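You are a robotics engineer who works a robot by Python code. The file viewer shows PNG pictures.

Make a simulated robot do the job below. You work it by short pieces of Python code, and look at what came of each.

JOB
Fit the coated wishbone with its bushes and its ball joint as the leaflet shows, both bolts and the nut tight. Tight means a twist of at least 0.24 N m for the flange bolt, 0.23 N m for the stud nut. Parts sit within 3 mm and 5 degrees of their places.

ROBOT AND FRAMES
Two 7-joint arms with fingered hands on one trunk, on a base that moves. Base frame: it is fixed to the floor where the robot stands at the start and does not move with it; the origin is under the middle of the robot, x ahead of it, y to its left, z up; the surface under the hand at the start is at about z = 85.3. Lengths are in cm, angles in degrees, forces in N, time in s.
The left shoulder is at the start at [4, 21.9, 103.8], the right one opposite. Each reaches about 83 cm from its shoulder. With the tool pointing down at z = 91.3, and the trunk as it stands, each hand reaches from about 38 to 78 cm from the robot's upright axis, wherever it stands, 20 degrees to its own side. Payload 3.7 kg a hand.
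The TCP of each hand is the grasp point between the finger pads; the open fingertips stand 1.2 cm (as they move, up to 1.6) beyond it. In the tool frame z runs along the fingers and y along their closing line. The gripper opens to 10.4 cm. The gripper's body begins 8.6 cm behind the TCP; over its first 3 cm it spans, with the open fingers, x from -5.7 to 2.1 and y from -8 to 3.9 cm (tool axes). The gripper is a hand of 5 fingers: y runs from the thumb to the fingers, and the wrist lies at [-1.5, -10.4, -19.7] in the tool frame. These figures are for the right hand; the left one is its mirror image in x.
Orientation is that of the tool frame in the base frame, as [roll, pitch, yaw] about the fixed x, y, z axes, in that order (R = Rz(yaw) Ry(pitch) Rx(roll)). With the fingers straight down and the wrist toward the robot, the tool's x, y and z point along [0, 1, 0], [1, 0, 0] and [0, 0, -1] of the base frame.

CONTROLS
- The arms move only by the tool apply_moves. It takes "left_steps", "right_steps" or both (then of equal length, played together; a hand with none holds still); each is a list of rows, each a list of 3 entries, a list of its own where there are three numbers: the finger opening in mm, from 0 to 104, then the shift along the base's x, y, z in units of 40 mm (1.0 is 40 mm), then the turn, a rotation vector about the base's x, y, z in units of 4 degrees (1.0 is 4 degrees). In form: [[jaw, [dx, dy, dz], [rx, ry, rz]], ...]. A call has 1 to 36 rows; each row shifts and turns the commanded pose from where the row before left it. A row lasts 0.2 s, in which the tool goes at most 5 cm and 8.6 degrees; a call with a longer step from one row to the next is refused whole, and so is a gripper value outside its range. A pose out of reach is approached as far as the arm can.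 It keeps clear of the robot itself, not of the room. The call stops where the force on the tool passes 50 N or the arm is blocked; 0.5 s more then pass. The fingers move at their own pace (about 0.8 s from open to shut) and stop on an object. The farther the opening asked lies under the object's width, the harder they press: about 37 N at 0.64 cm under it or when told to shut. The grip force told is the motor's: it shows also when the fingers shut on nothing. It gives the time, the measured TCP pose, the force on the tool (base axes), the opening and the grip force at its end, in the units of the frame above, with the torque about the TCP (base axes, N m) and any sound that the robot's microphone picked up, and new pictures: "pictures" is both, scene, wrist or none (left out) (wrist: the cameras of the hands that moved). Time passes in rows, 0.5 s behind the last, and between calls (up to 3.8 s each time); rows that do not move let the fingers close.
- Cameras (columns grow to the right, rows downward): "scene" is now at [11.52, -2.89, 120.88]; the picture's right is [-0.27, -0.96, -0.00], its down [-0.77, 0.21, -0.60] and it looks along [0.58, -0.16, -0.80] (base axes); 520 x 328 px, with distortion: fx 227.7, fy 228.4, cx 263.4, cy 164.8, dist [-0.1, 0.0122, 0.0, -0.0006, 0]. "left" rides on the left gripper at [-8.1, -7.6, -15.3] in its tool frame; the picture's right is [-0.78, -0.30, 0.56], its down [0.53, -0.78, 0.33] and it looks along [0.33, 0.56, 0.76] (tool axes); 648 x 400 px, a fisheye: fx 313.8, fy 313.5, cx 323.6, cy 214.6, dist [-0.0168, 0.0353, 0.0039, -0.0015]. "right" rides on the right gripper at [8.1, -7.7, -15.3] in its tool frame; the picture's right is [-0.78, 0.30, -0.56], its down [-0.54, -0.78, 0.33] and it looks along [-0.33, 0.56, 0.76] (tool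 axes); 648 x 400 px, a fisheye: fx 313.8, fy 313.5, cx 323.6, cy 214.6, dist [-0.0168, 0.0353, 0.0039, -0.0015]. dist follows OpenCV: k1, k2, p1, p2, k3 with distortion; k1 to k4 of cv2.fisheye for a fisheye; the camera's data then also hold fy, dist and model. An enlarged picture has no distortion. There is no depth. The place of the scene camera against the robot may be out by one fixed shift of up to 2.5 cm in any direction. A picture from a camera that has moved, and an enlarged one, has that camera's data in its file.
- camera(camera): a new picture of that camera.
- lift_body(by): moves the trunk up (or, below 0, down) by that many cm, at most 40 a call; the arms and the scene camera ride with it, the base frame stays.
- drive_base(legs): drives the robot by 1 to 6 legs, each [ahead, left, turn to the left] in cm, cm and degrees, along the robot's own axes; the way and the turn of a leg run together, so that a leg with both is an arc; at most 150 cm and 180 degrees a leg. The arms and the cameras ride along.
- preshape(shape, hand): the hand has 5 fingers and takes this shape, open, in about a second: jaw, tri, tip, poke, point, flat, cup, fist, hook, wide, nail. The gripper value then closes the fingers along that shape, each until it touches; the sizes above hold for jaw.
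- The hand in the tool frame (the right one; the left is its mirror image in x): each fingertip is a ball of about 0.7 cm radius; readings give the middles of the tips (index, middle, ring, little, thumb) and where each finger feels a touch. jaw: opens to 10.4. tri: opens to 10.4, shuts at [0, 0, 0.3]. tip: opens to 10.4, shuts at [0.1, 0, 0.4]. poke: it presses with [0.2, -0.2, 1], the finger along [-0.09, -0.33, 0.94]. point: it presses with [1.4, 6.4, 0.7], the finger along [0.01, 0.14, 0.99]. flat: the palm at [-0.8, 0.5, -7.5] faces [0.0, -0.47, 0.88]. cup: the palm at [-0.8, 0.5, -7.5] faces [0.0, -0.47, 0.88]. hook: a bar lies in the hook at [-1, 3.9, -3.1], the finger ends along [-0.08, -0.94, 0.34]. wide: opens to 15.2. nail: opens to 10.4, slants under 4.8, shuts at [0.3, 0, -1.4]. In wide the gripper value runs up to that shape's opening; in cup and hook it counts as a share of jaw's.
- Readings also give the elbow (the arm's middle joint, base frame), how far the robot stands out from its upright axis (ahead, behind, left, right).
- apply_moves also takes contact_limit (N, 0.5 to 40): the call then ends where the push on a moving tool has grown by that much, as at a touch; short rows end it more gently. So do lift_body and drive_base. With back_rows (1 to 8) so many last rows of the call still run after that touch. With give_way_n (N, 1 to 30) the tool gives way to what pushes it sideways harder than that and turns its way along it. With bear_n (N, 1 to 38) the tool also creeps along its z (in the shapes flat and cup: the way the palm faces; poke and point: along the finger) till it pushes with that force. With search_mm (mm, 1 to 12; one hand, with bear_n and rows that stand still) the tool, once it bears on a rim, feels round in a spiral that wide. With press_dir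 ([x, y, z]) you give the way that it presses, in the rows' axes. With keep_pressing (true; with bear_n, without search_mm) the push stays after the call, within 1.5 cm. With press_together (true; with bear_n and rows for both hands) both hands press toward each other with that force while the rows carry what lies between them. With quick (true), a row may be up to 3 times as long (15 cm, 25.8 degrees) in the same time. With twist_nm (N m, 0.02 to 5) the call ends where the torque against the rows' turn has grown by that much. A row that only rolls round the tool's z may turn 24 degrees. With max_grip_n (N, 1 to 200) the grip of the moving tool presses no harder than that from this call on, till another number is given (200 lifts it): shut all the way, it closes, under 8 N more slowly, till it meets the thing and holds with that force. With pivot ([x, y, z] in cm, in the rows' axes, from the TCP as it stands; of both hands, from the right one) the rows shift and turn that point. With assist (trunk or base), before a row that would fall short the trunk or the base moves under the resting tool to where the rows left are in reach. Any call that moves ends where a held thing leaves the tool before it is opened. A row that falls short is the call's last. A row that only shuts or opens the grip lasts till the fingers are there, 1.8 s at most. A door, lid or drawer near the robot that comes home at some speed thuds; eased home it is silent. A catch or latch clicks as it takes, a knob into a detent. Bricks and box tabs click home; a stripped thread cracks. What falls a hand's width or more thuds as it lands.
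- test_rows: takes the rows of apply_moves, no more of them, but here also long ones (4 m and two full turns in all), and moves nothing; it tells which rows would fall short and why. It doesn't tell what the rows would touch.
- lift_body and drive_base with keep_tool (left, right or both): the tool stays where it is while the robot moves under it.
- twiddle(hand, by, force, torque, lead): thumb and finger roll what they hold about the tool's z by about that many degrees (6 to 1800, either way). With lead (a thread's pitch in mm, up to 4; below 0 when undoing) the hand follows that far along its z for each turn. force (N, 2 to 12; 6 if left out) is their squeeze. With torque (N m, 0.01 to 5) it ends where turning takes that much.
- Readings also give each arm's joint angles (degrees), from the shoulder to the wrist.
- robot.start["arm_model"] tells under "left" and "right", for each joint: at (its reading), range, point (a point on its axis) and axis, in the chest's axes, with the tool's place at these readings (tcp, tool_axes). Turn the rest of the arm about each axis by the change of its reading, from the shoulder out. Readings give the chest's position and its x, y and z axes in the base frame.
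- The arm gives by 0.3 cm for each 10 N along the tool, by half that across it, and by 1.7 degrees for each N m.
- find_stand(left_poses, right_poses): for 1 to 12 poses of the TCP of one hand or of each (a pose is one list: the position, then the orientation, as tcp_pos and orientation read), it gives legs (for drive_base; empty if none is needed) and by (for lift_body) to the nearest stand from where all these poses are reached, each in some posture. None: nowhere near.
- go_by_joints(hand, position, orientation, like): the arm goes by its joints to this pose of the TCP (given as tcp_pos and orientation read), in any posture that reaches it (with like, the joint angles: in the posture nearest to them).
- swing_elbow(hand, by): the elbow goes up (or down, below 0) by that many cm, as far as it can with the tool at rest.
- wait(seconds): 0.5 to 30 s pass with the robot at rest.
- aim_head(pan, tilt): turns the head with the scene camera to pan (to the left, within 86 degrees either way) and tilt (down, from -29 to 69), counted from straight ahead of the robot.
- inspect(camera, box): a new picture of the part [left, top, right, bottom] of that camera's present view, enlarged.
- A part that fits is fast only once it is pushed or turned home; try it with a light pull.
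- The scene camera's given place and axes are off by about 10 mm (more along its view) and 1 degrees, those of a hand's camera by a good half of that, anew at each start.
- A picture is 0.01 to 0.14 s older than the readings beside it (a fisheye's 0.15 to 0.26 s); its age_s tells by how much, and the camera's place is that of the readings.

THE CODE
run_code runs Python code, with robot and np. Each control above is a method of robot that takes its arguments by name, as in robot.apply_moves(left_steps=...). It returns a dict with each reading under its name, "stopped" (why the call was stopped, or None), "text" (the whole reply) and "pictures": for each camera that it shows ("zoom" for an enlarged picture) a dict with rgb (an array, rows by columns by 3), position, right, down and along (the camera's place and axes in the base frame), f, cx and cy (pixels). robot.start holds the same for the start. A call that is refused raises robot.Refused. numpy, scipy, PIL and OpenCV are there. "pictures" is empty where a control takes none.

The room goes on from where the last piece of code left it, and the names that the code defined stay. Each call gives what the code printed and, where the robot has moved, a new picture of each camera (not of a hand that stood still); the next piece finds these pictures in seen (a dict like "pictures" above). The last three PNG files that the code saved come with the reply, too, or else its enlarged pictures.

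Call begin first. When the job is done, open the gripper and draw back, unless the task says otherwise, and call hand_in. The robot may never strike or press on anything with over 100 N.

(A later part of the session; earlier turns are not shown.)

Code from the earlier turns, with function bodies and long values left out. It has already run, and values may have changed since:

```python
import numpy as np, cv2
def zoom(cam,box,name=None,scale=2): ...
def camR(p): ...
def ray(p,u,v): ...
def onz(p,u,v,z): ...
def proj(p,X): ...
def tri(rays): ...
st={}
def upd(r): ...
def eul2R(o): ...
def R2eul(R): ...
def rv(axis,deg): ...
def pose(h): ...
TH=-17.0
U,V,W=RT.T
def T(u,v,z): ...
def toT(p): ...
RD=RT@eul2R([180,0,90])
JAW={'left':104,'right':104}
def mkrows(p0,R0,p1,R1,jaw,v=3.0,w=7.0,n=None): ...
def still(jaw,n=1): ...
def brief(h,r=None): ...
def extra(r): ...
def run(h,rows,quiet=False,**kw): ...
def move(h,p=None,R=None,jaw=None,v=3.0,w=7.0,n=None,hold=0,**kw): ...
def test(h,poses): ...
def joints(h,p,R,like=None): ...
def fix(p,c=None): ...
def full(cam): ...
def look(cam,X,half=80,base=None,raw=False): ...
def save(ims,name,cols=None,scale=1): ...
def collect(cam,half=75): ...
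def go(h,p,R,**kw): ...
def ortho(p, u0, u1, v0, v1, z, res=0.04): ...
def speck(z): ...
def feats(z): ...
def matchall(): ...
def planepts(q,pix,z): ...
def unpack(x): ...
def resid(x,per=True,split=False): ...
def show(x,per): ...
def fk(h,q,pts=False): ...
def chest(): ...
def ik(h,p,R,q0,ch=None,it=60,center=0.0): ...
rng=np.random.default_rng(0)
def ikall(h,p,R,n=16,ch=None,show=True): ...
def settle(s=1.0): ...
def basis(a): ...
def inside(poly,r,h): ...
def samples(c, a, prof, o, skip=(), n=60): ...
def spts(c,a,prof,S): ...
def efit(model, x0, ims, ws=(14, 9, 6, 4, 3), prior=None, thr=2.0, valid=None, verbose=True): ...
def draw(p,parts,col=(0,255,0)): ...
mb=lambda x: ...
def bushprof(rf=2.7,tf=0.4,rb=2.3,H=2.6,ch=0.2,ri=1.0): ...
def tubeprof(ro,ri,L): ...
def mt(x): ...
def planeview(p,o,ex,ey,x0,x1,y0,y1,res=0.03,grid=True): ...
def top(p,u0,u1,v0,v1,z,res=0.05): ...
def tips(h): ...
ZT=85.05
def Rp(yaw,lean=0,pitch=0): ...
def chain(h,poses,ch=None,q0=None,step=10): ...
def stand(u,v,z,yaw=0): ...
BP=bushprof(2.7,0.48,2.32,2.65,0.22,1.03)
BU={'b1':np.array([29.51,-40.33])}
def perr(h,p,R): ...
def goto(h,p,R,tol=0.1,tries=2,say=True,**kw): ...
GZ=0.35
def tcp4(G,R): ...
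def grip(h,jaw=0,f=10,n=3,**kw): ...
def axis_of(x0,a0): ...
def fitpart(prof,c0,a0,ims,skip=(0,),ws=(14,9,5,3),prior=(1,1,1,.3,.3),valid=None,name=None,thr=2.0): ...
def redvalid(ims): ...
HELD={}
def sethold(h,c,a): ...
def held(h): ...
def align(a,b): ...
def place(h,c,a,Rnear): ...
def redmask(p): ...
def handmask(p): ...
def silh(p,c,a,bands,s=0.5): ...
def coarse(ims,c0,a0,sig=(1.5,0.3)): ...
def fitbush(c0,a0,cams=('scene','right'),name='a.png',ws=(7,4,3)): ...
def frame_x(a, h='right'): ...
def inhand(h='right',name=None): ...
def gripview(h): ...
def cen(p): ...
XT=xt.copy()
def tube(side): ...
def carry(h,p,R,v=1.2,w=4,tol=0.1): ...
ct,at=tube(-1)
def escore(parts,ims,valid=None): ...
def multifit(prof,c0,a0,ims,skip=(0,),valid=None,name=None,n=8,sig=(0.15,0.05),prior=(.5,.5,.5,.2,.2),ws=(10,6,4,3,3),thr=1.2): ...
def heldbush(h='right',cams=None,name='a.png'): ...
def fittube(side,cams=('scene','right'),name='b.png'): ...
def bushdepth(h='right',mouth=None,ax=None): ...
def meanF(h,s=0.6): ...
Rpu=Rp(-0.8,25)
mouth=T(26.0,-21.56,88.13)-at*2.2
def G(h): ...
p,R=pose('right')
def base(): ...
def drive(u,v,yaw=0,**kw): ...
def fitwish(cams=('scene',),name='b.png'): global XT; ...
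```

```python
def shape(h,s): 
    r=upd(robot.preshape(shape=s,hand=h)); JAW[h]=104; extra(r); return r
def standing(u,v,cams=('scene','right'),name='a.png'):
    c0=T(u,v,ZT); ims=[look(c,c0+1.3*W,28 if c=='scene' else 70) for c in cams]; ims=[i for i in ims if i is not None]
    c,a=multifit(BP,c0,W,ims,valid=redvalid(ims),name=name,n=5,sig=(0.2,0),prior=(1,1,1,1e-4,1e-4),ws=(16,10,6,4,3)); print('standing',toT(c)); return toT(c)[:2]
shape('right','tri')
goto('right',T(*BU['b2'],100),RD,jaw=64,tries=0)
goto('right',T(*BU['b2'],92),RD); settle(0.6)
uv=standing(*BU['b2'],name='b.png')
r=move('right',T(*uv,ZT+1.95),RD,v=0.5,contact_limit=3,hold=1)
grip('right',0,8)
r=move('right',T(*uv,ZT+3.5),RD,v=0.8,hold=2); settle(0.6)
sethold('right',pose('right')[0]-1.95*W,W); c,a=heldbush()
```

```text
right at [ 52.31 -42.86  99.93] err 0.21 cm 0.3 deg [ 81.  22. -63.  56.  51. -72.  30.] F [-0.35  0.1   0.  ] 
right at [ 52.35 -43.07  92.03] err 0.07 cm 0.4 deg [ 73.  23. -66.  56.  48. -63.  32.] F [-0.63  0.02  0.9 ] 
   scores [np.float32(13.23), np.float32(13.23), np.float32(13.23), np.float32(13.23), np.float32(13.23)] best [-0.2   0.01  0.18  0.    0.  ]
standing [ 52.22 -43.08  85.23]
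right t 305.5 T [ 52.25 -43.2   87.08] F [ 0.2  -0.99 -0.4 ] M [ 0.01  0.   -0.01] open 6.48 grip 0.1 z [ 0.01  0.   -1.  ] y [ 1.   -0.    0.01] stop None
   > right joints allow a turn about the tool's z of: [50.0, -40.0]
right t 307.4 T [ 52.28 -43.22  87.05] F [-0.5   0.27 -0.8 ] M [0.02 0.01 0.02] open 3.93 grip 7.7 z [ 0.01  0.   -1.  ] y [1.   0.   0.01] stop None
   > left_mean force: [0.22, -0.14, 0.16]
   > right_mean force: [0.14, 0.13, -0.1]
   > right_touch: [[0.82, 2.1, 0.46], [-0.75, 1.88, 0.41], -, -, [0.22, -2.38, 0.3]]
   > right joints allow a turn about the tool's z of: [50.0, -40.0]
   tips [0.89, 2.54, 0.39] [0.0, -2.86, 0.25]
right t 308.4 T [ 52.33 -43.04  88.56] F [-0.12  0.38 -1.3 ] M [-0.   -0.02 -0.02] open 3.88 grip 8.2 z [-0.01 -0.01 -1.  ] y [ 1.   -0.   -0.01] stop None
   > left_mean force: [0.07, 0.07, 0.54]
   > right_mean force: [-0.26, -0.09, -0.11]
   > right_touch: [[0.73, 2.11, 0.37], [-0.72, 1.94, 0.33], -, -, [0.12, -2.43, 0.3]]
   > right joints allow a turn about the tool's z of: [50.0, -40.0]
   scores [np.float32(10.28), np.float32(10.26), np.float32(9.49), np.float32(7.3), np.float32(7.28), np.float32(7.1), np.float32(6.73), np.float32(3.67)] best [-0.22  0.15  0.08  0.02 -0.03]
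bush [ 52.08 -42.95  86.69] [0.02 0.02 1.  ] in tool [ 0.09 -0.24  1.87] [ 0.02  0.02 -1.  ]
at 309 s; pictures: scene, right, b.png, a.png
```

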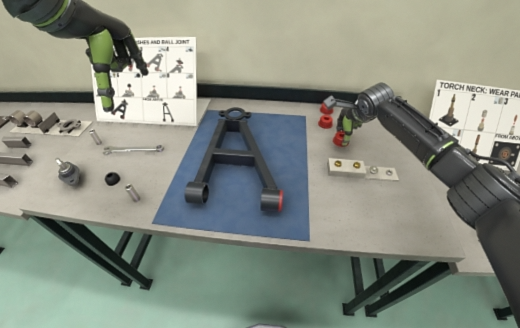

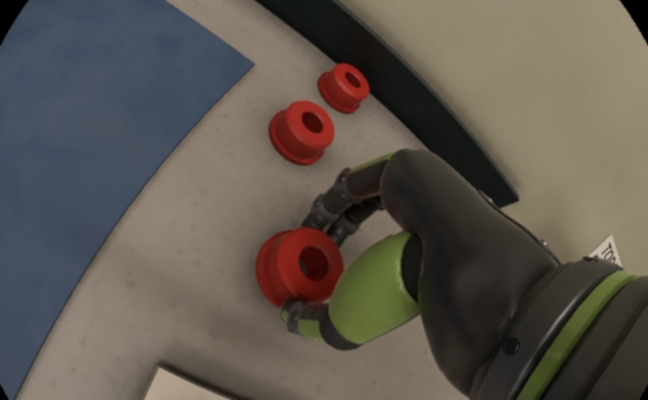

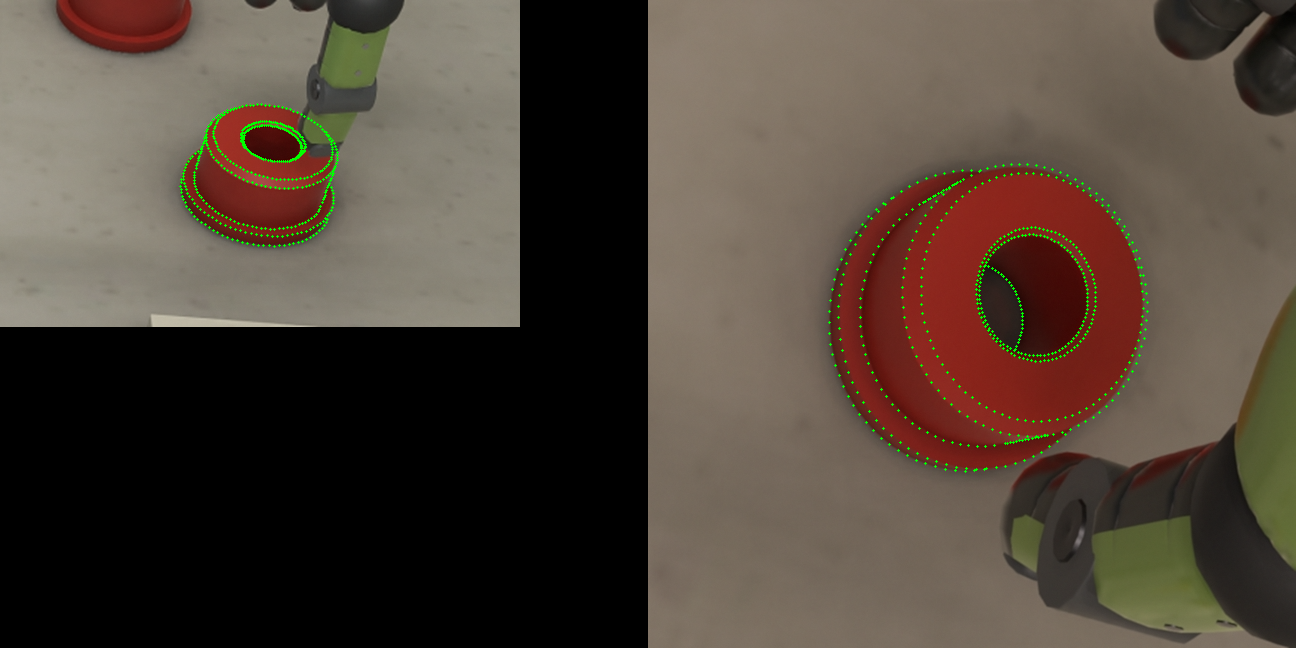

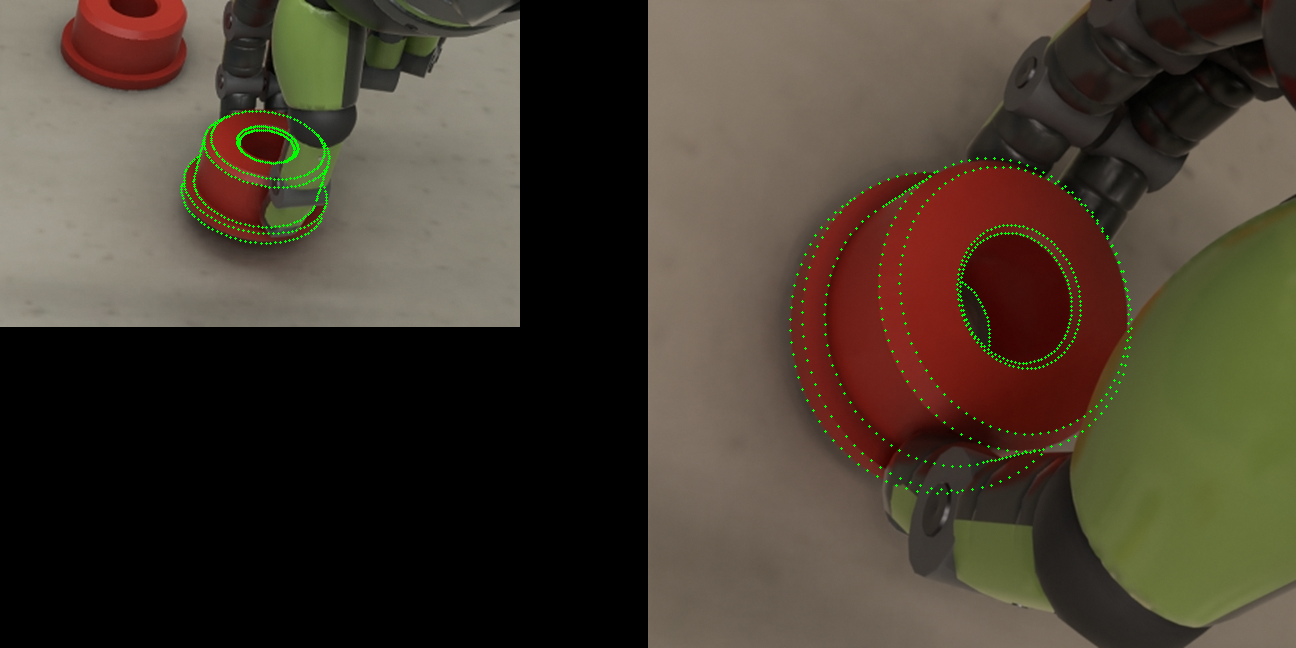

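```python
SP=np.array([29.5,-40.3])
def setdown_upright():
    c,a=held('right'); pS,RS=place('right',T(*SP,ZT+0.5),W,RD)
    carry('right',pS,RS,v=1.5,tol=0.3)
    r=move('right',pS-0.8*W,RS,v=0.15,contact_limit=2)
    run('right',still(66,3),quiet=True)
    goto('right',pose('right')[0]+7*W,RD,tries=0)
    shape('right','tip')
def slantpick():
    R1=Rp(0,45); goto('right',tcp4(T(*SP,ZT+7.5),R1),R1,jaw=64,tries=0); settle(0.6)
    uv=standing(*SP,name='b.png')
    Gp=T(uv[0],uv[1]+0.25,ZT+1.6)
    goto('right',tcp4(Gp+2.5*W,R1),R1)
    r=move('right',tcp4(Gp,R1),R1,v=0.4,contact_limit=3,hold=1)
    grip('right',0,6)
    sethold('right',T(*uv,ZT),W); print(HELD['right'])
    r=move('right',pose('right')[0]+0.8*W,None,v=0.8,hold=2); settle(0.6)
    return heldbush()
carry('right',T(50,-31,88.8),RD,v=2,tol=1); carry('right',T(32,-31,88.8),RD,v=2,tol=1)
setdown_upright()
upd(robot.aim_head(pan=-12,tilt=45))
c,a=slantpick()
```

```text
right at [ 49.91 -30.93  88.75] err 0.12 cm 0.4 deg [ 71.  10. -69.  56.  39. -66.  47.] F [-0.42 -0.34 -0.1 ] 
right at [ 32.02 -31.08  88.65] err 0.17 cm 0.4 deg [ 61.  28. -72. 108.  31. -88.  71.] F [-0.05  0.51 -0.4 ] 
right at [ 29.7  -40.44  87.47] err 0.05 cm 0.3 deg [ 55.  46. -70. 118.  32. -80.  68.] F [-0.77 -0.55 -0.5 ] 
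   opening changed 3.89 3.79
right t 318.1 T [ 29.84 -40.3   86.92] F [ 0.97 -0.44  1.1 ] M [ 0.    0.02 -0.04] open 3.79 grip 8.0 z [ 0.01  0.02 -1.  ] y [1.   0.   0.01] stop stopped in row 6 (right hand): the force on the tool changed by as much as was asked; the commanded pose now lies on the row's line, as far along as the tool got
   > right_touch: [[0.69, 2.05, 0.4], [-0.67, 1.96, 0.48], -, -, [0.17, -2.34, 0.32]]
   > right joints allow a turn about the tool's z of: [110.0, -220.0]
   > stopped in row 6 (right hand): the force on the tool changed by as much as was asked; the commanded pose now lies on the row's line, as far along as the tool got
right at [ 29.72 -40.39  93.97] err 0.17 cm 0.4 deg [ 62.  45. -65. 121.  41. -89.  66.] F [-0.33 -0.62  0.  ] 
right at [ 29.5  -40.45  92.72] err 0.12 cm 0.2 deg [ 40.  64. -53. 115.  66. -33.  61.] F [-0.71 -0.43  0.2 ] 
   scores [np.float32(9.39), np.float32(9.37), np.float32(9.25), np.float32(9.21), np.float32(8.48)] best [-0.09  0.13  0.17 -0.    0.  ]
standing [ 29.38 -40.2   85.22]
right at [ 29.35 -40.23  89.34] err 0.07 cm 0.3 deg [ 36.  62. -54. 112.  63. -30.  60.] F [ 1.34 -0.63 -0.4 ] 
right t 329.7 T [ 29.51 -40.22  86.88] F [-0.62  0.33 -0.8 ] M [-0.01  0.01 -0.03] open 6.42 grip 0.1 z [-0.    0.71 -0.71] y [1.   0.01 0.  ] stop None
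   > right joints allow a turn about the tool's z of: [140.0, 0.0]
right t 331.8 T [ 29.5  -40.22  86.88] F [0.13 0.25 0.  ] M [-0.01  0.03  0.03] open 4.18 grip 5.9 z [-0.    0.71 -0.71] y [1.   0.01 0.  ] stop None
   > left_mean force: [0.14, 0.03, -0.14]
   > right_mean force: [-0.07, -0.22, -0.01]
   > right_touch: [[-0.08, 2.09, 0.26], -, -, -, [0.04, -2.4, 0.29]]
   > right joints allow a turn about the tool's z of: [140.0, 0.0]
   tips [-0.03, 2.6, 0.39] [0.02, -3.06, 0.23]
(array([-1.27, -0.13,  1.31]), array([ 0.71,  0.  , -0.71]))
right t 332.6 T [ 29.52 -40.22  87.59] F [ 0.18 -0.26  0.4 ] M [ 0.    0.05 -0.01] open 4.16 grip 6.0 z [-0.    0.71 -0.71] y [1.   0.01 0.  ] stop None
   > left_mean force: [0.43, -0.1, -0.04]
   > right_mean force: [0.01, -0.21, -0.14]
   > right_touch: [[0.01, 2.12, 0.32], -, -, -, [0.01, -2.32, 0.27]]
   > right joints allow a turn about the tool's z of: [150.0, 0.0]
   scores [np.float32(11.67), np.float32(11.67), np.float32(10.07), np.float32(9.91), np.float32(9.85), np.float32(9.59), np.float32(9.54), np.float32(7.44)] best [-0.07  0.05  0.1   0.    0.02]
bush [ 29.32 -40.17  85.86] [-0.02 -0.    1.  ] in tool [-1.18 -0.2   1.26] [ 0.7  -0.01 -0.71]
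at 333 s; pictures: scene, right, b.png, a.png
```

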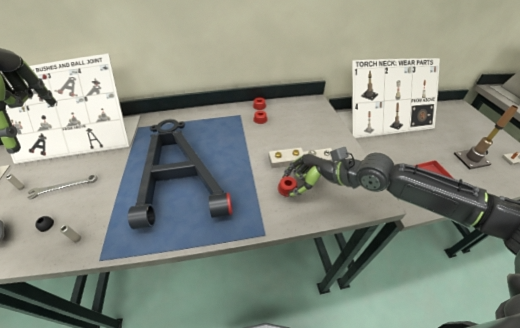

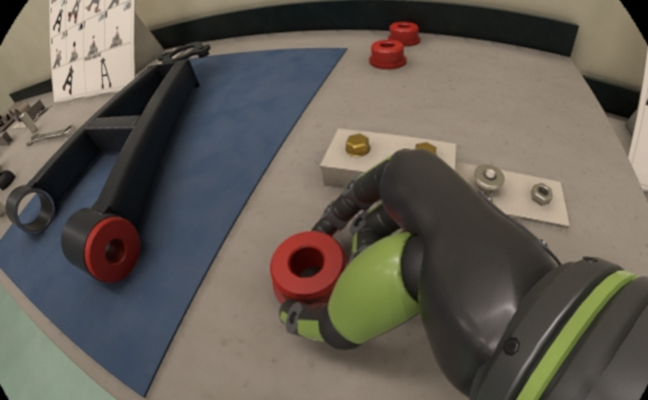

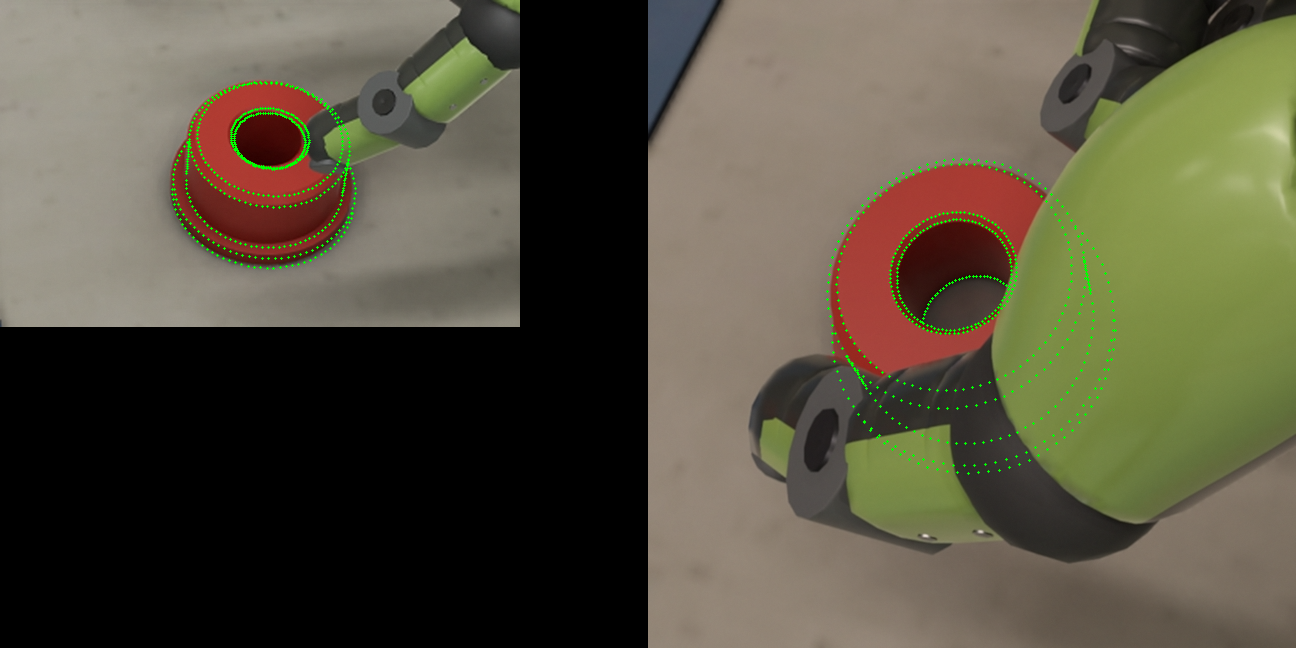

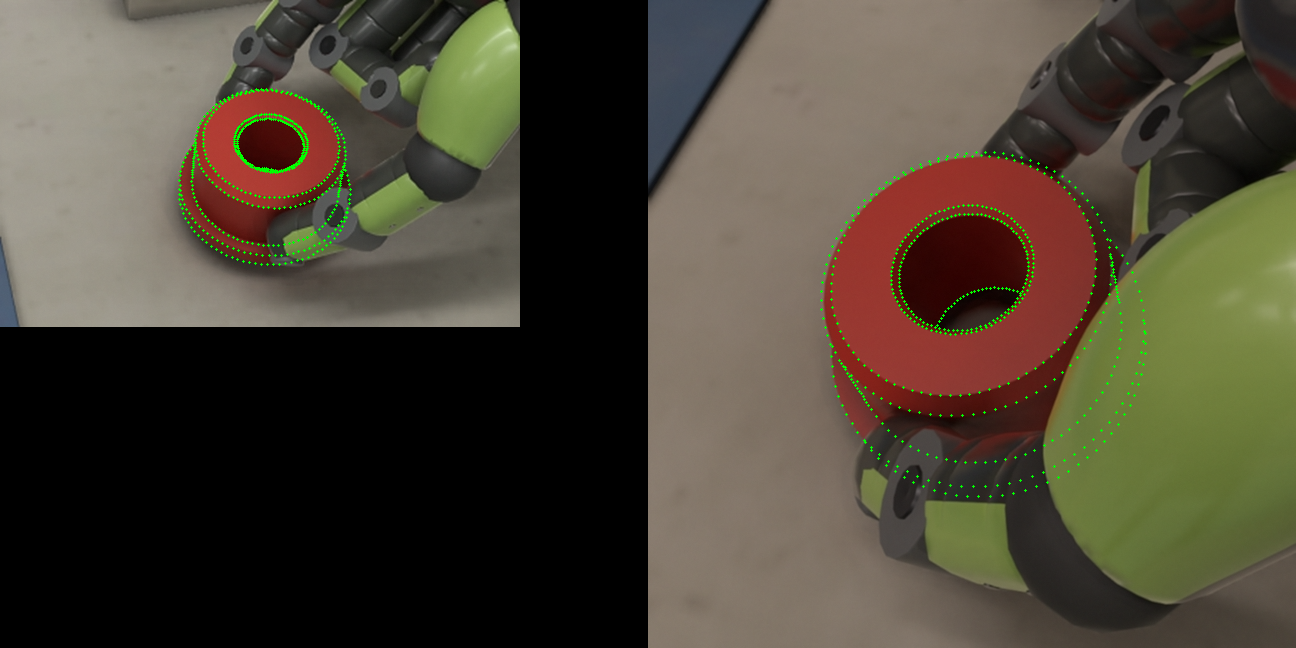

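```python
def tipover(Y2):
    for th in (20,40,60,80,100):
        yw=Y2*th/100; Rn=Rp(yw,45-th); an=rv(W,yw)@rv(U,-th)@W
        cn=T(*SP,ZT+0.6+2.7*np.sin(np.radians(th))+(0.1 if th>90 else 0))
        pn,Rn=place('right',cn,an,Rn)
        r=move('right',pn,Rn,v=1.5,w=6,quiet=True,hold=1 if th==100 else 0)
        print(th,'open',st['right_opening'],'err %.2f %.1f'%perr('right',pn,Rn),np.round(st['right_joint angles']),cen(gripview('right')),r['stopped'])
        if r['stopped'] or st['right_opening']<3.7: extra(r); raise RuntimeError('check')
    r=move('right',pose('right')[0]-1.0*W,None,v=0.12,contact_limit=1.8)
    c,a=held('right'); print('flange centre',toT(c))
    run('right',still(66,3),quiet=True); settle(0.8)
    p,R=pose('right'); goto('right',p+7*W,R,tries=0,v=1.5)
    return c,a
print(cen(gripview('right')))
test('right',[(T(29,-40,89),Rp(45,-5)),(T(28,-40,88.5),Rp(90,-55))])
c,a=tipover(90)
```

```text
(array([251.28, 322.2 ]), np.int32(72656))
every row is in reach
right fingertips at the last pose, as now bent (base frame): [[16.1, -44.1, 88.4], [10.8, -45.5, 92.7], [11.1, -45.8, 94.4], [11.4, -45.9, 95.6], [14.4, -49.4, 88.4]]
20 open 4.14 err 0.08 0.3 [ 50.  56. -62. 109.  68. -47.  38.] (array([251.25, 323.85]), np.int32(74146)) None
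40 open 4.14 err 0.18 0.7 [ 57.  53. -67. 112.  61. -58.  24.] (array([250.64, 323.61]), np.int32(73709)) None
60 open 4.1 err 0.13 0.6 [ 59.  52. -72. 119.  50. -59.  10.] (array([247.51, 318.68]), np.int32(71922)) None
80 open 4.13 err 0.14 0.6 [ 55.  57. -76. 126.  33. -49.  -3.] (array([250.15, 320.7 ]), np.int32(68471)) None
100 open 4.13 err 0.23 0.3 [ 45.  65. -76. 126.  10. -25. -13.] (array([246.97, 317.5 ]), np.int32(68657)) None
right t 342.7 T [ 27.66 -40.03  87.49] F [-0.07 -0.44  0.2 ] M [-0.01  0.01 -0.02] open 4.14 grip 5.7 z [ 0.82 -0.01 -0.57] y [ 0.01  1.   -0.  ] stop stopped in row 9 (right hand): the force on the tool changed by as much as was asked; the commanded pose now lies on the row's line, as far along as the tool got
   > right_touch: [[-0.1, 2.19, 0.33], -, -, -, [0.06, -2.4, 0.33]]
   > right joints allow a turn about the tool's z of: [90.0, -200.0]
   > stopped in row 9 (right hand): the force on the tool changed by as much as was asked; the commanded pose now lies on the row's line, as far along as the tool got
flange centre [ 29.37 -40.26  87.75]
right at [ 27.68 -40.02  94.42] err 0.05 cm 0.1 deg [ 57.  68. -78. 132.  26. -30. -18.] F [0.18 0.79 0.1 ]
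at 347 s; pictures: scene, right, 536_zoom.png, 538_zoom.png, 540_zoom.png
```

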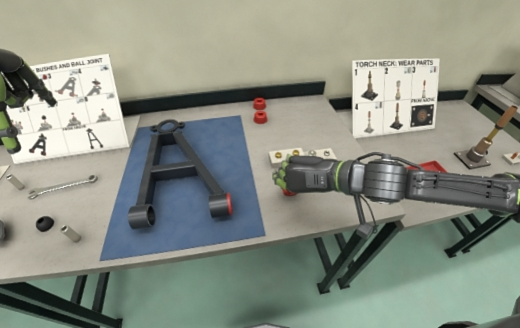

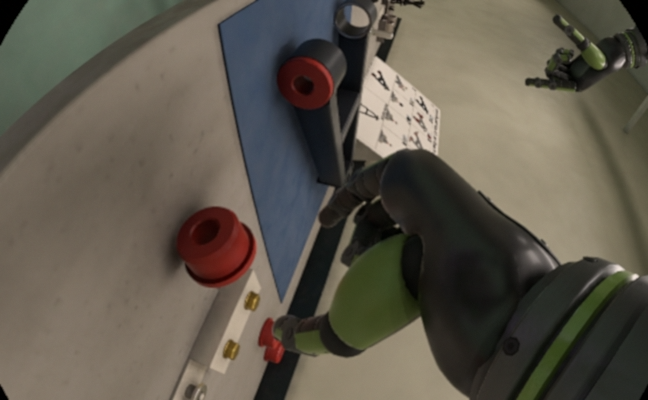

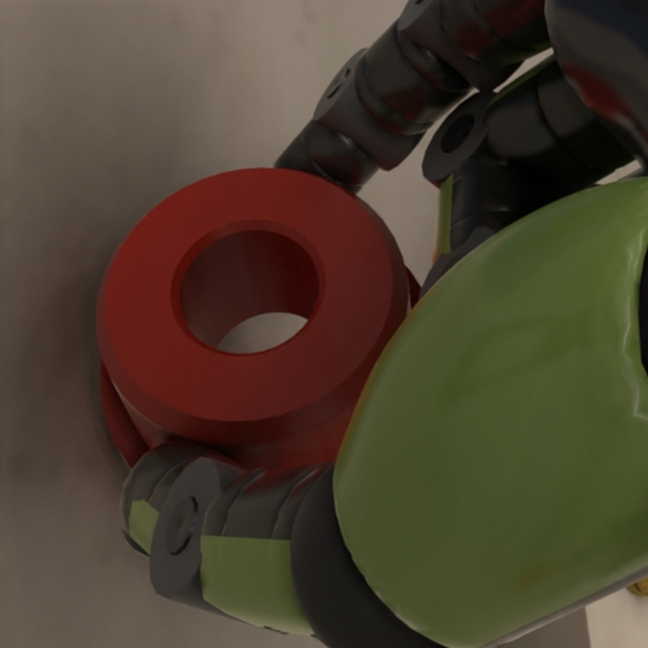

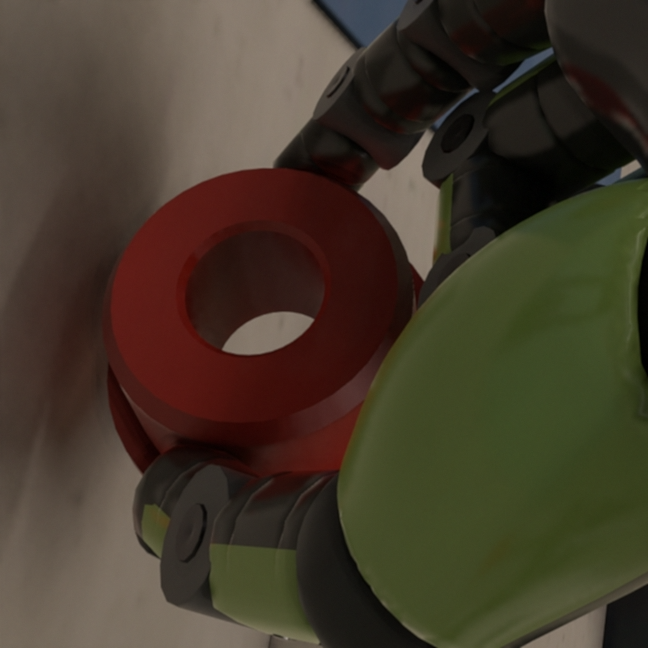

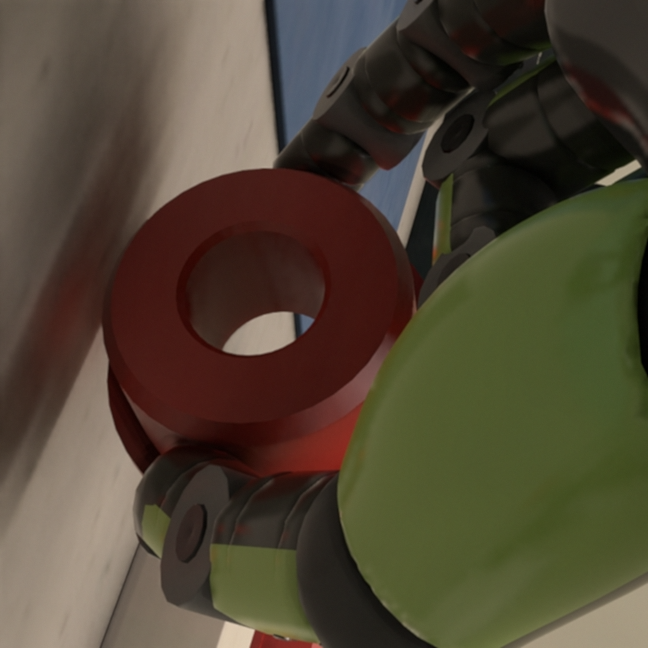

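```python
def parkR(): 
    goto('right',T(22,-52,102),Rp(45,-15),tries=0,say=False); goto('right',T(20,-66,110),Rp(10,0),tries=0)
def parkL(): 
    goto('left',T(22,12,112),RD,tries=0)
parkR(); settle(0.5)
c,a=fitbush(c,a,cams=('scene',),name='b.png')
Rg=frame_x(a,'left'); pg=c+1.15*a-0.3*Rg[:,2]
print(st['left_joint angles'],toT(pose('left')[0]))
test('left',[(T(26,-15,108),Rp(-45)),(pg-6*Rg[:,2],Rg),(pg,Rg),(T(26,-15,94),Rp(0)),(T(26,-16,88.3),Rp(0)),(T(26,-16,94),Rp(0)),(T(26,4,94),Rp(0)),(T(26,4,88.3),Rp(0,-25))])
chain('left',[(T(26,-15,108),Rp(-45)),(pg-6*Rg[:,2],Rg),(pg,Rg),(T(26,-15,94),Rp(0)),(T(26,-16,88.3),Rp(0)),(T(26,-16,88.3),Rp(0,-25)),(T(26,4,94),Rp(0)),(T(26,4,88.3),Rp(0,-25))])
```

```text
right at [ 20.02 -66.09 109.98] err 0.09 cm 0.1 deg [ 78.  98. -55. 118.  94. -73.  13.] F [ 0.12 -0.07 -0.2 ] 
fit [-0.113, 0.053, 0.103, -0.017, -0.003] n 326 med px 0.49
bush flange centre [ 29.66 -40.81  87.42] axis [-0.98  0.05 -0.2 ]
[117.1, 65.7, -81.7, 115.0, 85.9, -90.9, 48.8] [ 25.72   2.94 117.9 ]
every row is in reach
left fingertips at the last pose, as now bent (base frame): [[31.6, -5.5, 88.2], [26.5, -0.9, 92.2], [26.7, 0.9, 92.3], [27.0, 2.1, 92.3], [20.3, -2.0, 88.2]]
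   [100.  48. -82. 117.  87. -67.  27.] err 0.0 margin 27 (25) elbow [  8.  20. 122.] wrist [ 20.  -7. 128.]
   [ 80.   5. -87.  84.  80. -53. -19.] err 0.0 margin 28 (28) elbow [ 17.  -2. 113.] wrist [ 25. -30. 113.]
   [ 73.   4. -87.  77.  76. -50. -25.] err 0.0 margin 27 (27) elbow [ 16.  -3. 109.] wrist [ 26. -30. 107.]
   [ 71.  38. -78. 125.  41. -93.  80.] err 0.0 margin 19 (19) elbow [ 11.  15. 110.] wrist [ 16. -13. 114.]
   [ 66.  36. -84. 121.  33. -88.  83.] err 0.0 margin 23 (23) elbow [ 10.  14. 107.] wrist [ 16. -14. 108.]
   [ 55.  51. -75. 124.  33. -59.  87.] err 0.0 margin 20 (20) elbow [  4.  21. 106.] wrist [ 16.  -6. 106.]
   [ 66.  74. -72. 127.  51. -68.  58.] err 0.0 margin 17 (17) elbow [ -4.  27. 114.] wrist [ 16.   6. 114.]
   [ 53.  81. -74. 115.  68. -31.  49.] err 0.0 margin 29 (20) elbow [ -8.  28. 114.] wrist [ 16.  14. 106.]
at 351 s; pictures: scene, right, b.png
```

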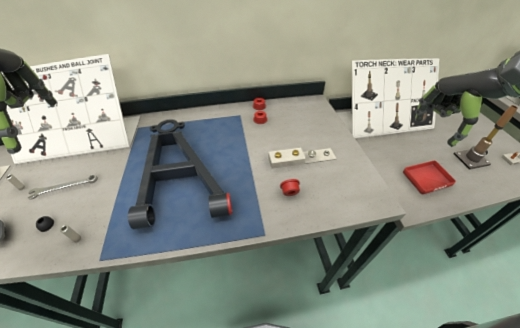

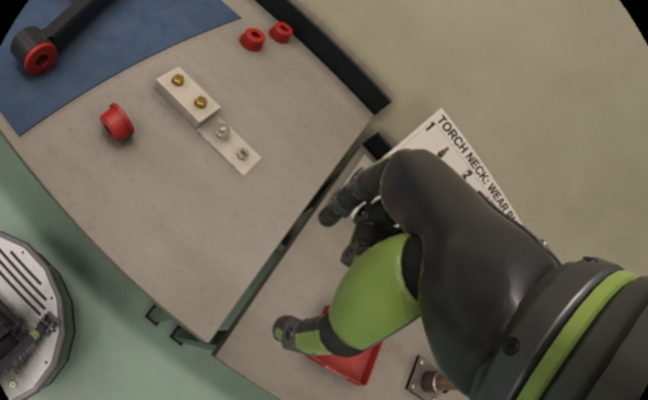

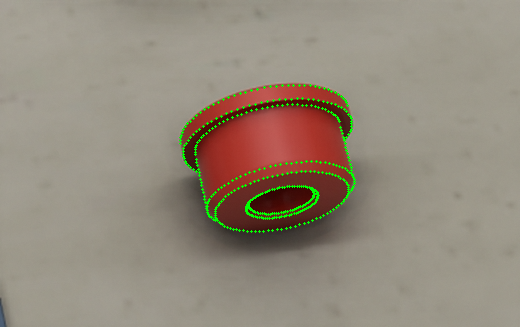

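```python
def regrip(h,c,a):
    Rg=frame_x(a,h); pg=c+1.15*a-0.3*Rg[:,2]
    goto(h,pg-5*Rg[:,2],Rg,jaw=62); settle(0.6)
    c,a=fitbush(c,a,cams=('scene',h),name='b.png')
    c[2]=ZT+2.76; Rg=frame_x(a,h); pg=c+1.15*a-0.3*Rg[:,2]
    goto(h,pg-2*Rg[:,2],Rg)
    r=move(h,pg,Rg,v=0.25,contact_limit=2.0,hold=1)
    grip(h,0,6); sethold(h,c,a); print(HELD[h])
    r=move(h,pose(h)[0]+1.0*W,None,v=0.8,hold=2,quiet=True); settle(0.6); print('open',st[h+'_opening'])
    return heldbush(h)
goto('left',T(26,-15,108),Rp(-45),tries=0)
c,a=regrip('left',c+np.array([0,0,0.3]),a)
```

```text
left at [ 25.98 -14.72 108.29] err 0.41 cm 0.2 deg [101.  50. -83. 117.  88. -66.  26.] F [ 0.75 -0.4  -0.1 ] 
left at [ 27.47 -40.64  92.63] err 0.07 cm 0.5 deg [ 84.   6. -93.  84.  84. -48. -19.] F [ 0.56 -0.46 -1.2 ] 
fit [-0.034, -0.033, -0.026, 0.002, 0.008] n 574 med px 0.61
bush flange centre [ 29.69 -40.81  87.4 ] axis [-0.98  0.06 -0.2 ]
left at [ 28.14 -40.71  89.92] err 0.09 cm 0.5 deg [ 81.   5. -94.  81.  83. -46. -21.] F [0.35 1.26 0.  ] 
left t 361.6 T [ 28.34 -40.67  87.78] F [-0.16 -0.15 -0.3 ] M [-0.01  0.01  0.04] open 5.97 grip 0.1 z [ 0.19 -0.01 -0.98] y [-0.06 -1.    0.  ] stop None
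   > left joints allow a turn about the tool's z of: [60.0, -120.0]
left t 363.3 T [ 28.33 -40.68  87.81] F [0.54 0.27 0.7 ] M [-0.01 -0.   -0.04] open 3.9 grip 3.3 z [ 0.19 -0.01 -0.98] y [-0.06 -1.    0.  ] stop None
   > left_mean force: [0.05, -0.21, 0.02]
   > left_touch: [[-0.02, 2.2, 0.33], -, -, -, [0.01, -2.3, 0.28]]
   > right_mean force: [-0.02, -0.07, 0.16]
   > left joints allow a turn about the tool's z of: [60.0, -120.0]
   tips [0.0, 2.7, 0.4] [0.05, -2.85, 0.24]
(array([1.34, 0.05, 0.26]), array([-1.  , -0.  ,  0.01]))
open 3.95
   scores [np.float32(9.73), np.float32(6.37), np.float32(4.64), np.float32(4.6), np.float32(4.19), np.float32(3.77), np.float32(3.71), np.float32(3.38)] best [-0.17  0.14 -0.3   0.01 -0.01]
bush [ 29.55 -40.79  88.59] [-0.98  0.06 -0.21] in tool [ 1.07 -0.02  0.52] [-1.   -0.01  0.01]
at 365 s; pictures: scene, left, b.png, a.png
```

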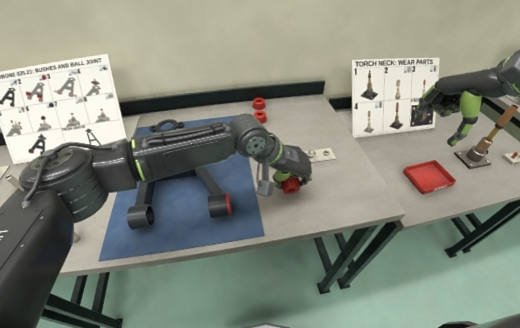

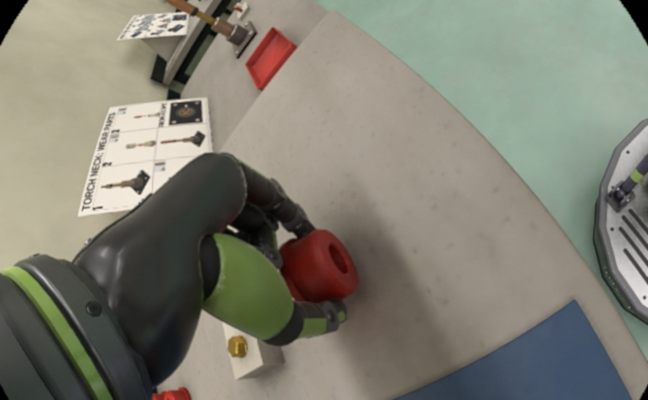

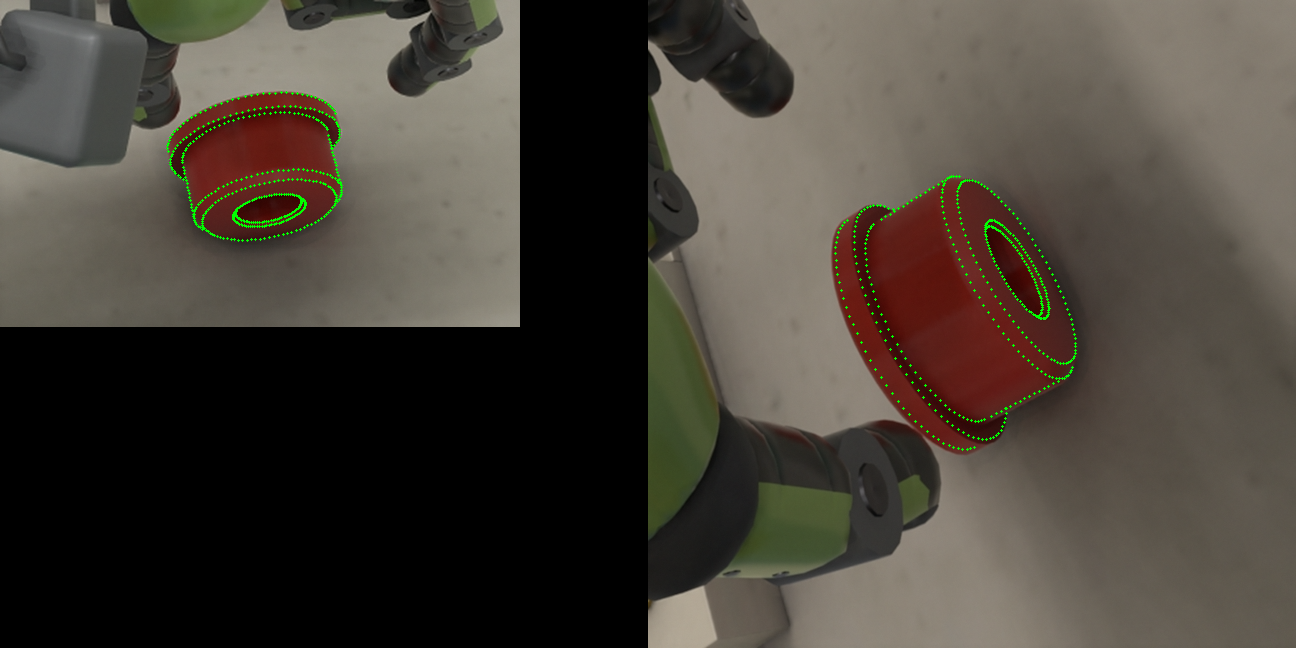

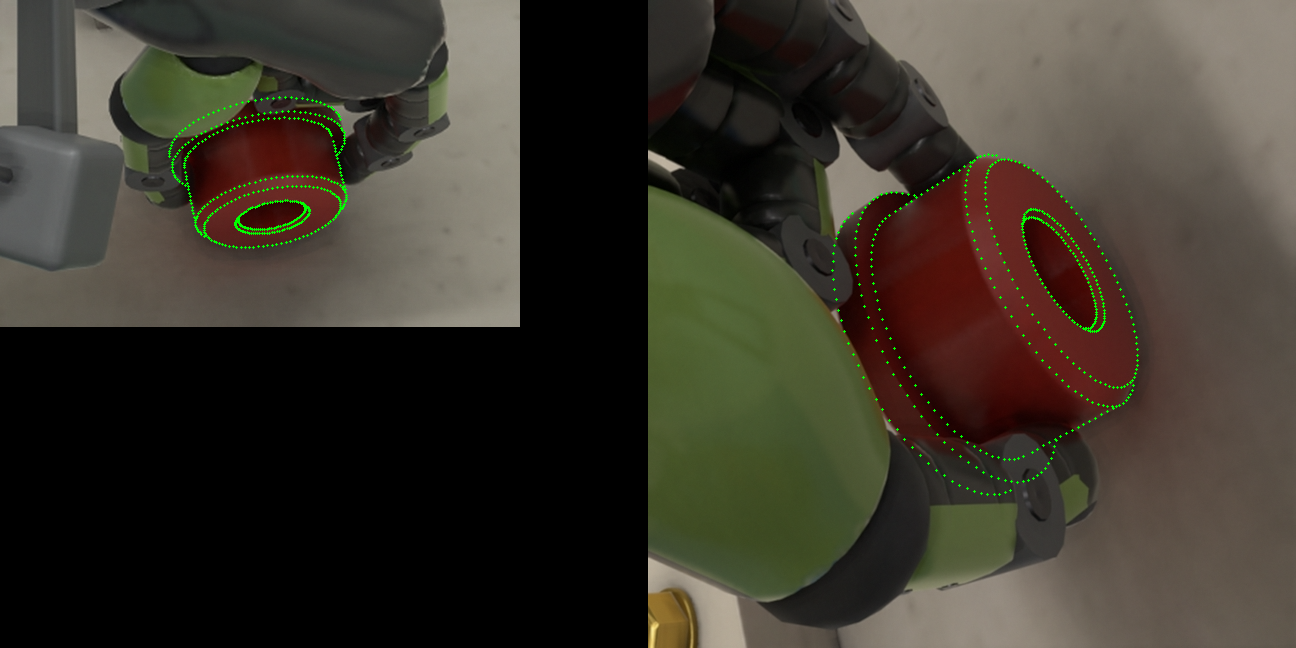

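```python
def deeper(h,d=0.5):
    p,R=pose(h)
    r=move(h,p+d*R[:,2],None,v=0.07,contact_limit=1.8); return r
r=move('left',pose('left')[0]-1.3*W,None,v=0.15,contact_limit=1.8)
run('left',still(54,2),quiet=True)
deeper('left'); r=settle(0.5); brief('left',r)
c,a=fitbush(T(29.69,-40.81,87.7),a,cams=('scene','left'),name='b.png'); p,R=pose('left'); print(R.T@(c-p))
```

```text
left t 367.7 T [ 28.42 -40.6   87.9 ] F [-0.9   0.88  1.2 ] M [ 0.02  0.02 -0.01] open 4.01 grip 3.6 z [ 0.19 -0.01 -0.98] y [-0.06 -1.    0.  ] stop stopped in row 9 (left hand): the force on the tool changed by as much as was asked; the commanded pose now lies on the row's line, as far along as the tool got
   > left_touch: [[0.08, 2.16, 0.48], -, -, -, [0.15, -2.33, 0.3]]
   > left joints allow a turn about the tool's z of: [60.0, -120.0]
   > stopped in row 9 (left hand): the force on the tool changed by as much as was asked; the commanded pose now lies on the row's line, as far along as the tool got
left t 370.7 T [ 28.43 -40.6   87.69] F [ 0.09 -0.29  0.  ] M [ 0.02 -0.   -0.02] open 5.41 grip 0.0 z [ 0.2  -0.01 -0.98] y [-0.06 -1.    0.  ] stop stopped in row 6 (left hand): the force on the tool changed by as much as was asked; the commanded pose now lies on the row's line, as far along as the tool got
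   > left_touch: [-, [1.02, 0.66, -2.29], -, -, -]
   > left joints allow a turn about the tool's z of: [60.0, -120.0]
   > stopped in row 6 (left hand): the force on the tool changed by as much as was asked; the commanded pose now lies on the row's line, as far along as the tool got
left t 371.2 T [ 28.44 -40.58  87.71] F [-0.35 -0.21  0.9 ] M [-0.03 -0.01  0.01] open 5.41 grip 0.0 z [ 0.2  -0.01 -0.98] y [-0.06 -1.    0.  ] stop None
   > left_mean force: [-0.3, 0.14, 1.04]
   > left_touch: [-, [0.99, 0.65, -2.3], -, -, -]
   > right_mean force: [0.29, -0.13, -0.14]
fit [0.035, -0.148, -0.065, -0.038, -0.017] n 528 med px 0.53
bush flange centre [ 29.61 -40.77  87.75] axis [-0.98  0.07 -0.2 ]
[1.17 0.13 0.19]
at 371 s; pictures: scene, left, b.png
```

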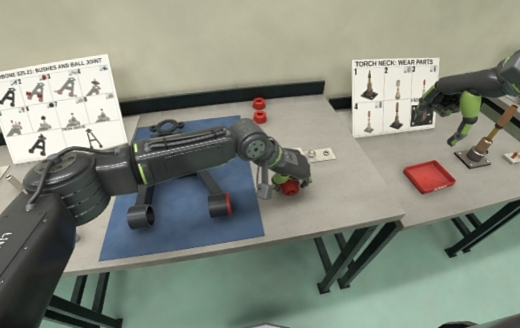

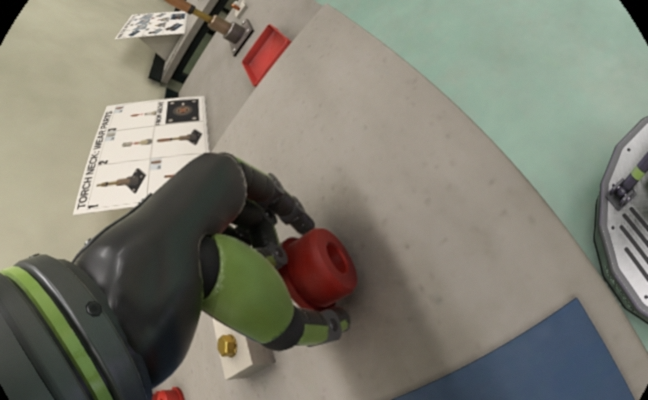

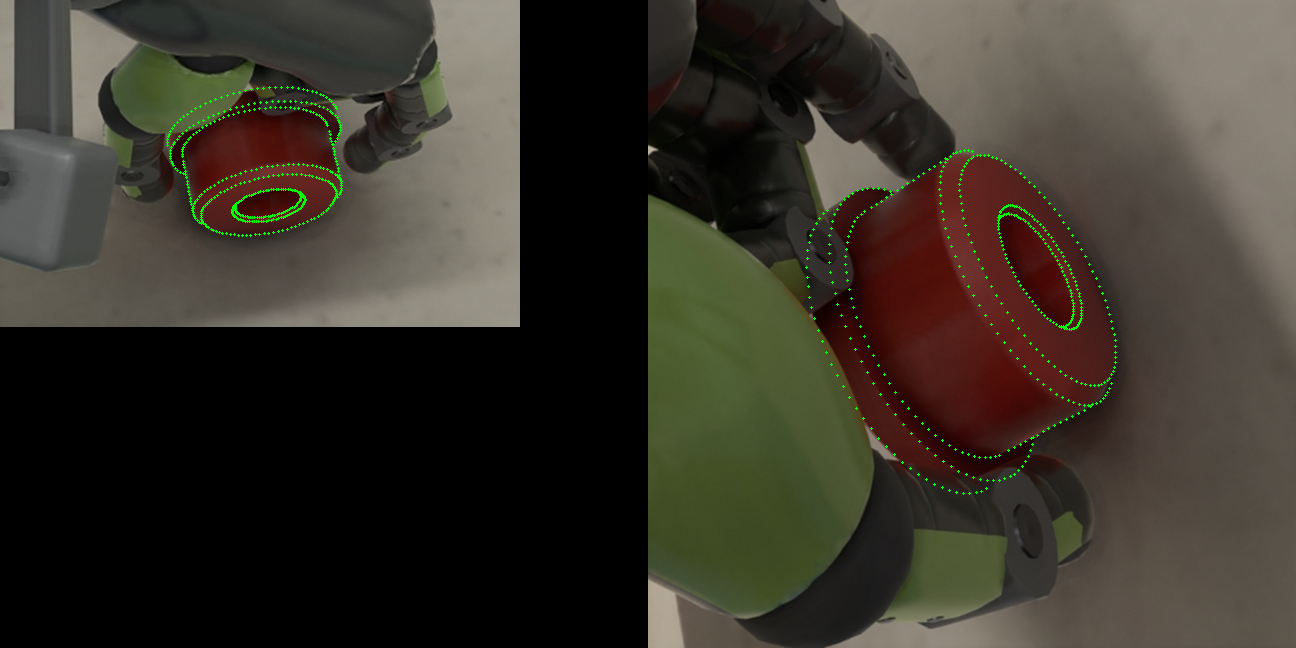

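```python
grip('left',0,6,n=4); sethold('left',c,a)
r=move('left',pose('left')[0]+1.0*W,None,v=0.8,hold=2); settle(0.6)
c,a=heldbush('left',name=None); g0=cen(gripview('left')); settle(2); print(g0,cen(gripview('left')))
XT[:4]=[26.2,-12.1,88.12,-0.9]
ct,at=tube(-1); mouth=ct+at*2.2; ax=-at
pI,RI=place('left',mouth-ax*(2.65+1.6)+0.6*W,ax,RD)
p,R=pose('left')
carry('left',T(27,-33,89.3),rv(W,-40)@RI,tol=1); print(cen(gripview('left')))
carry('left',T(26,-28,94.6),rv(W,-25)@RI,tol=1,v=1.5)
carry('left',pI+5.6*W,RI,tol=1,v=1.8)
carry('left',pI,RI); settle(0.6); print(cen(gripview('left')))
upd(robot.aim_head(pan=5,tilt=48)); settle(0.5)
c,a=heldbush('left'); ct2,at2=fittube(-1,('scene','left'))
```

```text
left t 372.9 T [ 28.43 -40.52  87.64] F [-0.55  0.77  0.1 ] M [0.03 0.01 0.01] open 3.94 grip 5.8 z [ 0.19 -0.01 -0.98] y [-0.05 -1.    0.  ] stop None
   > left_mean force: [-0.11, -0.08, 0.79]
   > left_touch: [[0.09, 2.08, 0.33], -, -, -, [0.03, -2.33, 0.37]]
   > right_mean force: [0.06, 0.33, 0.21]
   > left joints allow a turn about the tool's z of: [60.0, -120.0]
   tips [-0.04, 2.62, 0.34] [0.07, -2.89, 0.32]
left t 373.9 T [ 28.4  -40.64  88.7 ] F [-0.46 -0.87 -1.2 ] M [0.02 0.01 0.01] open 3.93 grip 5.9 z [ 0.19 -0.01 -0.98] y [-0.05 -1.    0.  ] stop None
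   > left_mean force: [-0.29, 0.24, -0.52]
   > left_touch: [[0.02, 2.08, 0.4], -, -, -, [-0.01, -2.33, 0.38]]
   > right_mean force: [0.27, -0.19, 0.01]
   > left joints allow a turn about the tool's z of: [60.0, -120.0]
   scores [np.float32(9.59), np.float32(6.59), np.float32(5.98), np.float32(5.45), np.float32(4.71), np.float32(4.64), np.float32(4.61), np.float32(4.24)] best [ 0.07  0.19 -0.19 -0.    0.  ]
bush [ 29.58 -40.71  88.61] [-0.98  0.07 -0.2 ] in tool [ 1.15 -0.01  0.31] [-1.   -0.01  0.  ]
(array([303.18, 322.88]), np.int32(73433)) (array([302.2 , 323.74]), np.int32(74513))
left at [ 26.98 -33.11  89.21] err 0.14 cm 0.4 deg [ 76.  16. -91. 102.  47. -63.  54.] F [-0.03  0.1  -1.6 ] 
(array([305.32, 320.37]), np.int32(70507))
left at [ 26.13 -27.96  94.58] err 0.13 cm 0.3 deg [ 80.  23. -87. 114.  48. -78.  68.] F [-0.44  0.07  0.2 ] 
left at [ 26.05 -16.23  94.78] err 0.18 cm 0.3 deg [ 80.  37. -86. 124.  46. -91.  86.] F [-1.32  0.54 -1.1 ] 
left at [ 26.11 -16.24  89.05] err 0.06 cm 0.4 deg [ 73.  37. -90. 122.  36. -85.  88.] F [ 0.91 -0.24 -0.5 ] 
(array([288.71, 331.56]), np.int32(69993))
   scores [np.float32(7.68), np.float32(7.67), np.float32(7.32), np.float32(6.98), np.float32(5.13), np.float32(4.8), np.float32(4.57), np.float32(4.44)] best [ 0.01 -0.08 -0.21  0.   -0.  ]
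bush [ 26.16 -15.15  88.52] [-0.01 -1.    0.01] in tool [1.08 0.03 0.53] [-1.   -0.01 -0.  ]
   scores [np.float32(4.01), np.float32(4.0), np.float32(4.0), np.float32(2.81)] best [-0.06 -0.09  0.18 -0.    0.  ]
tube [ 26.02 -21.68  88.3 ] [0.02 1.   0.  ]
at 389 s; pictures: scene, left, a.png, b.png
```

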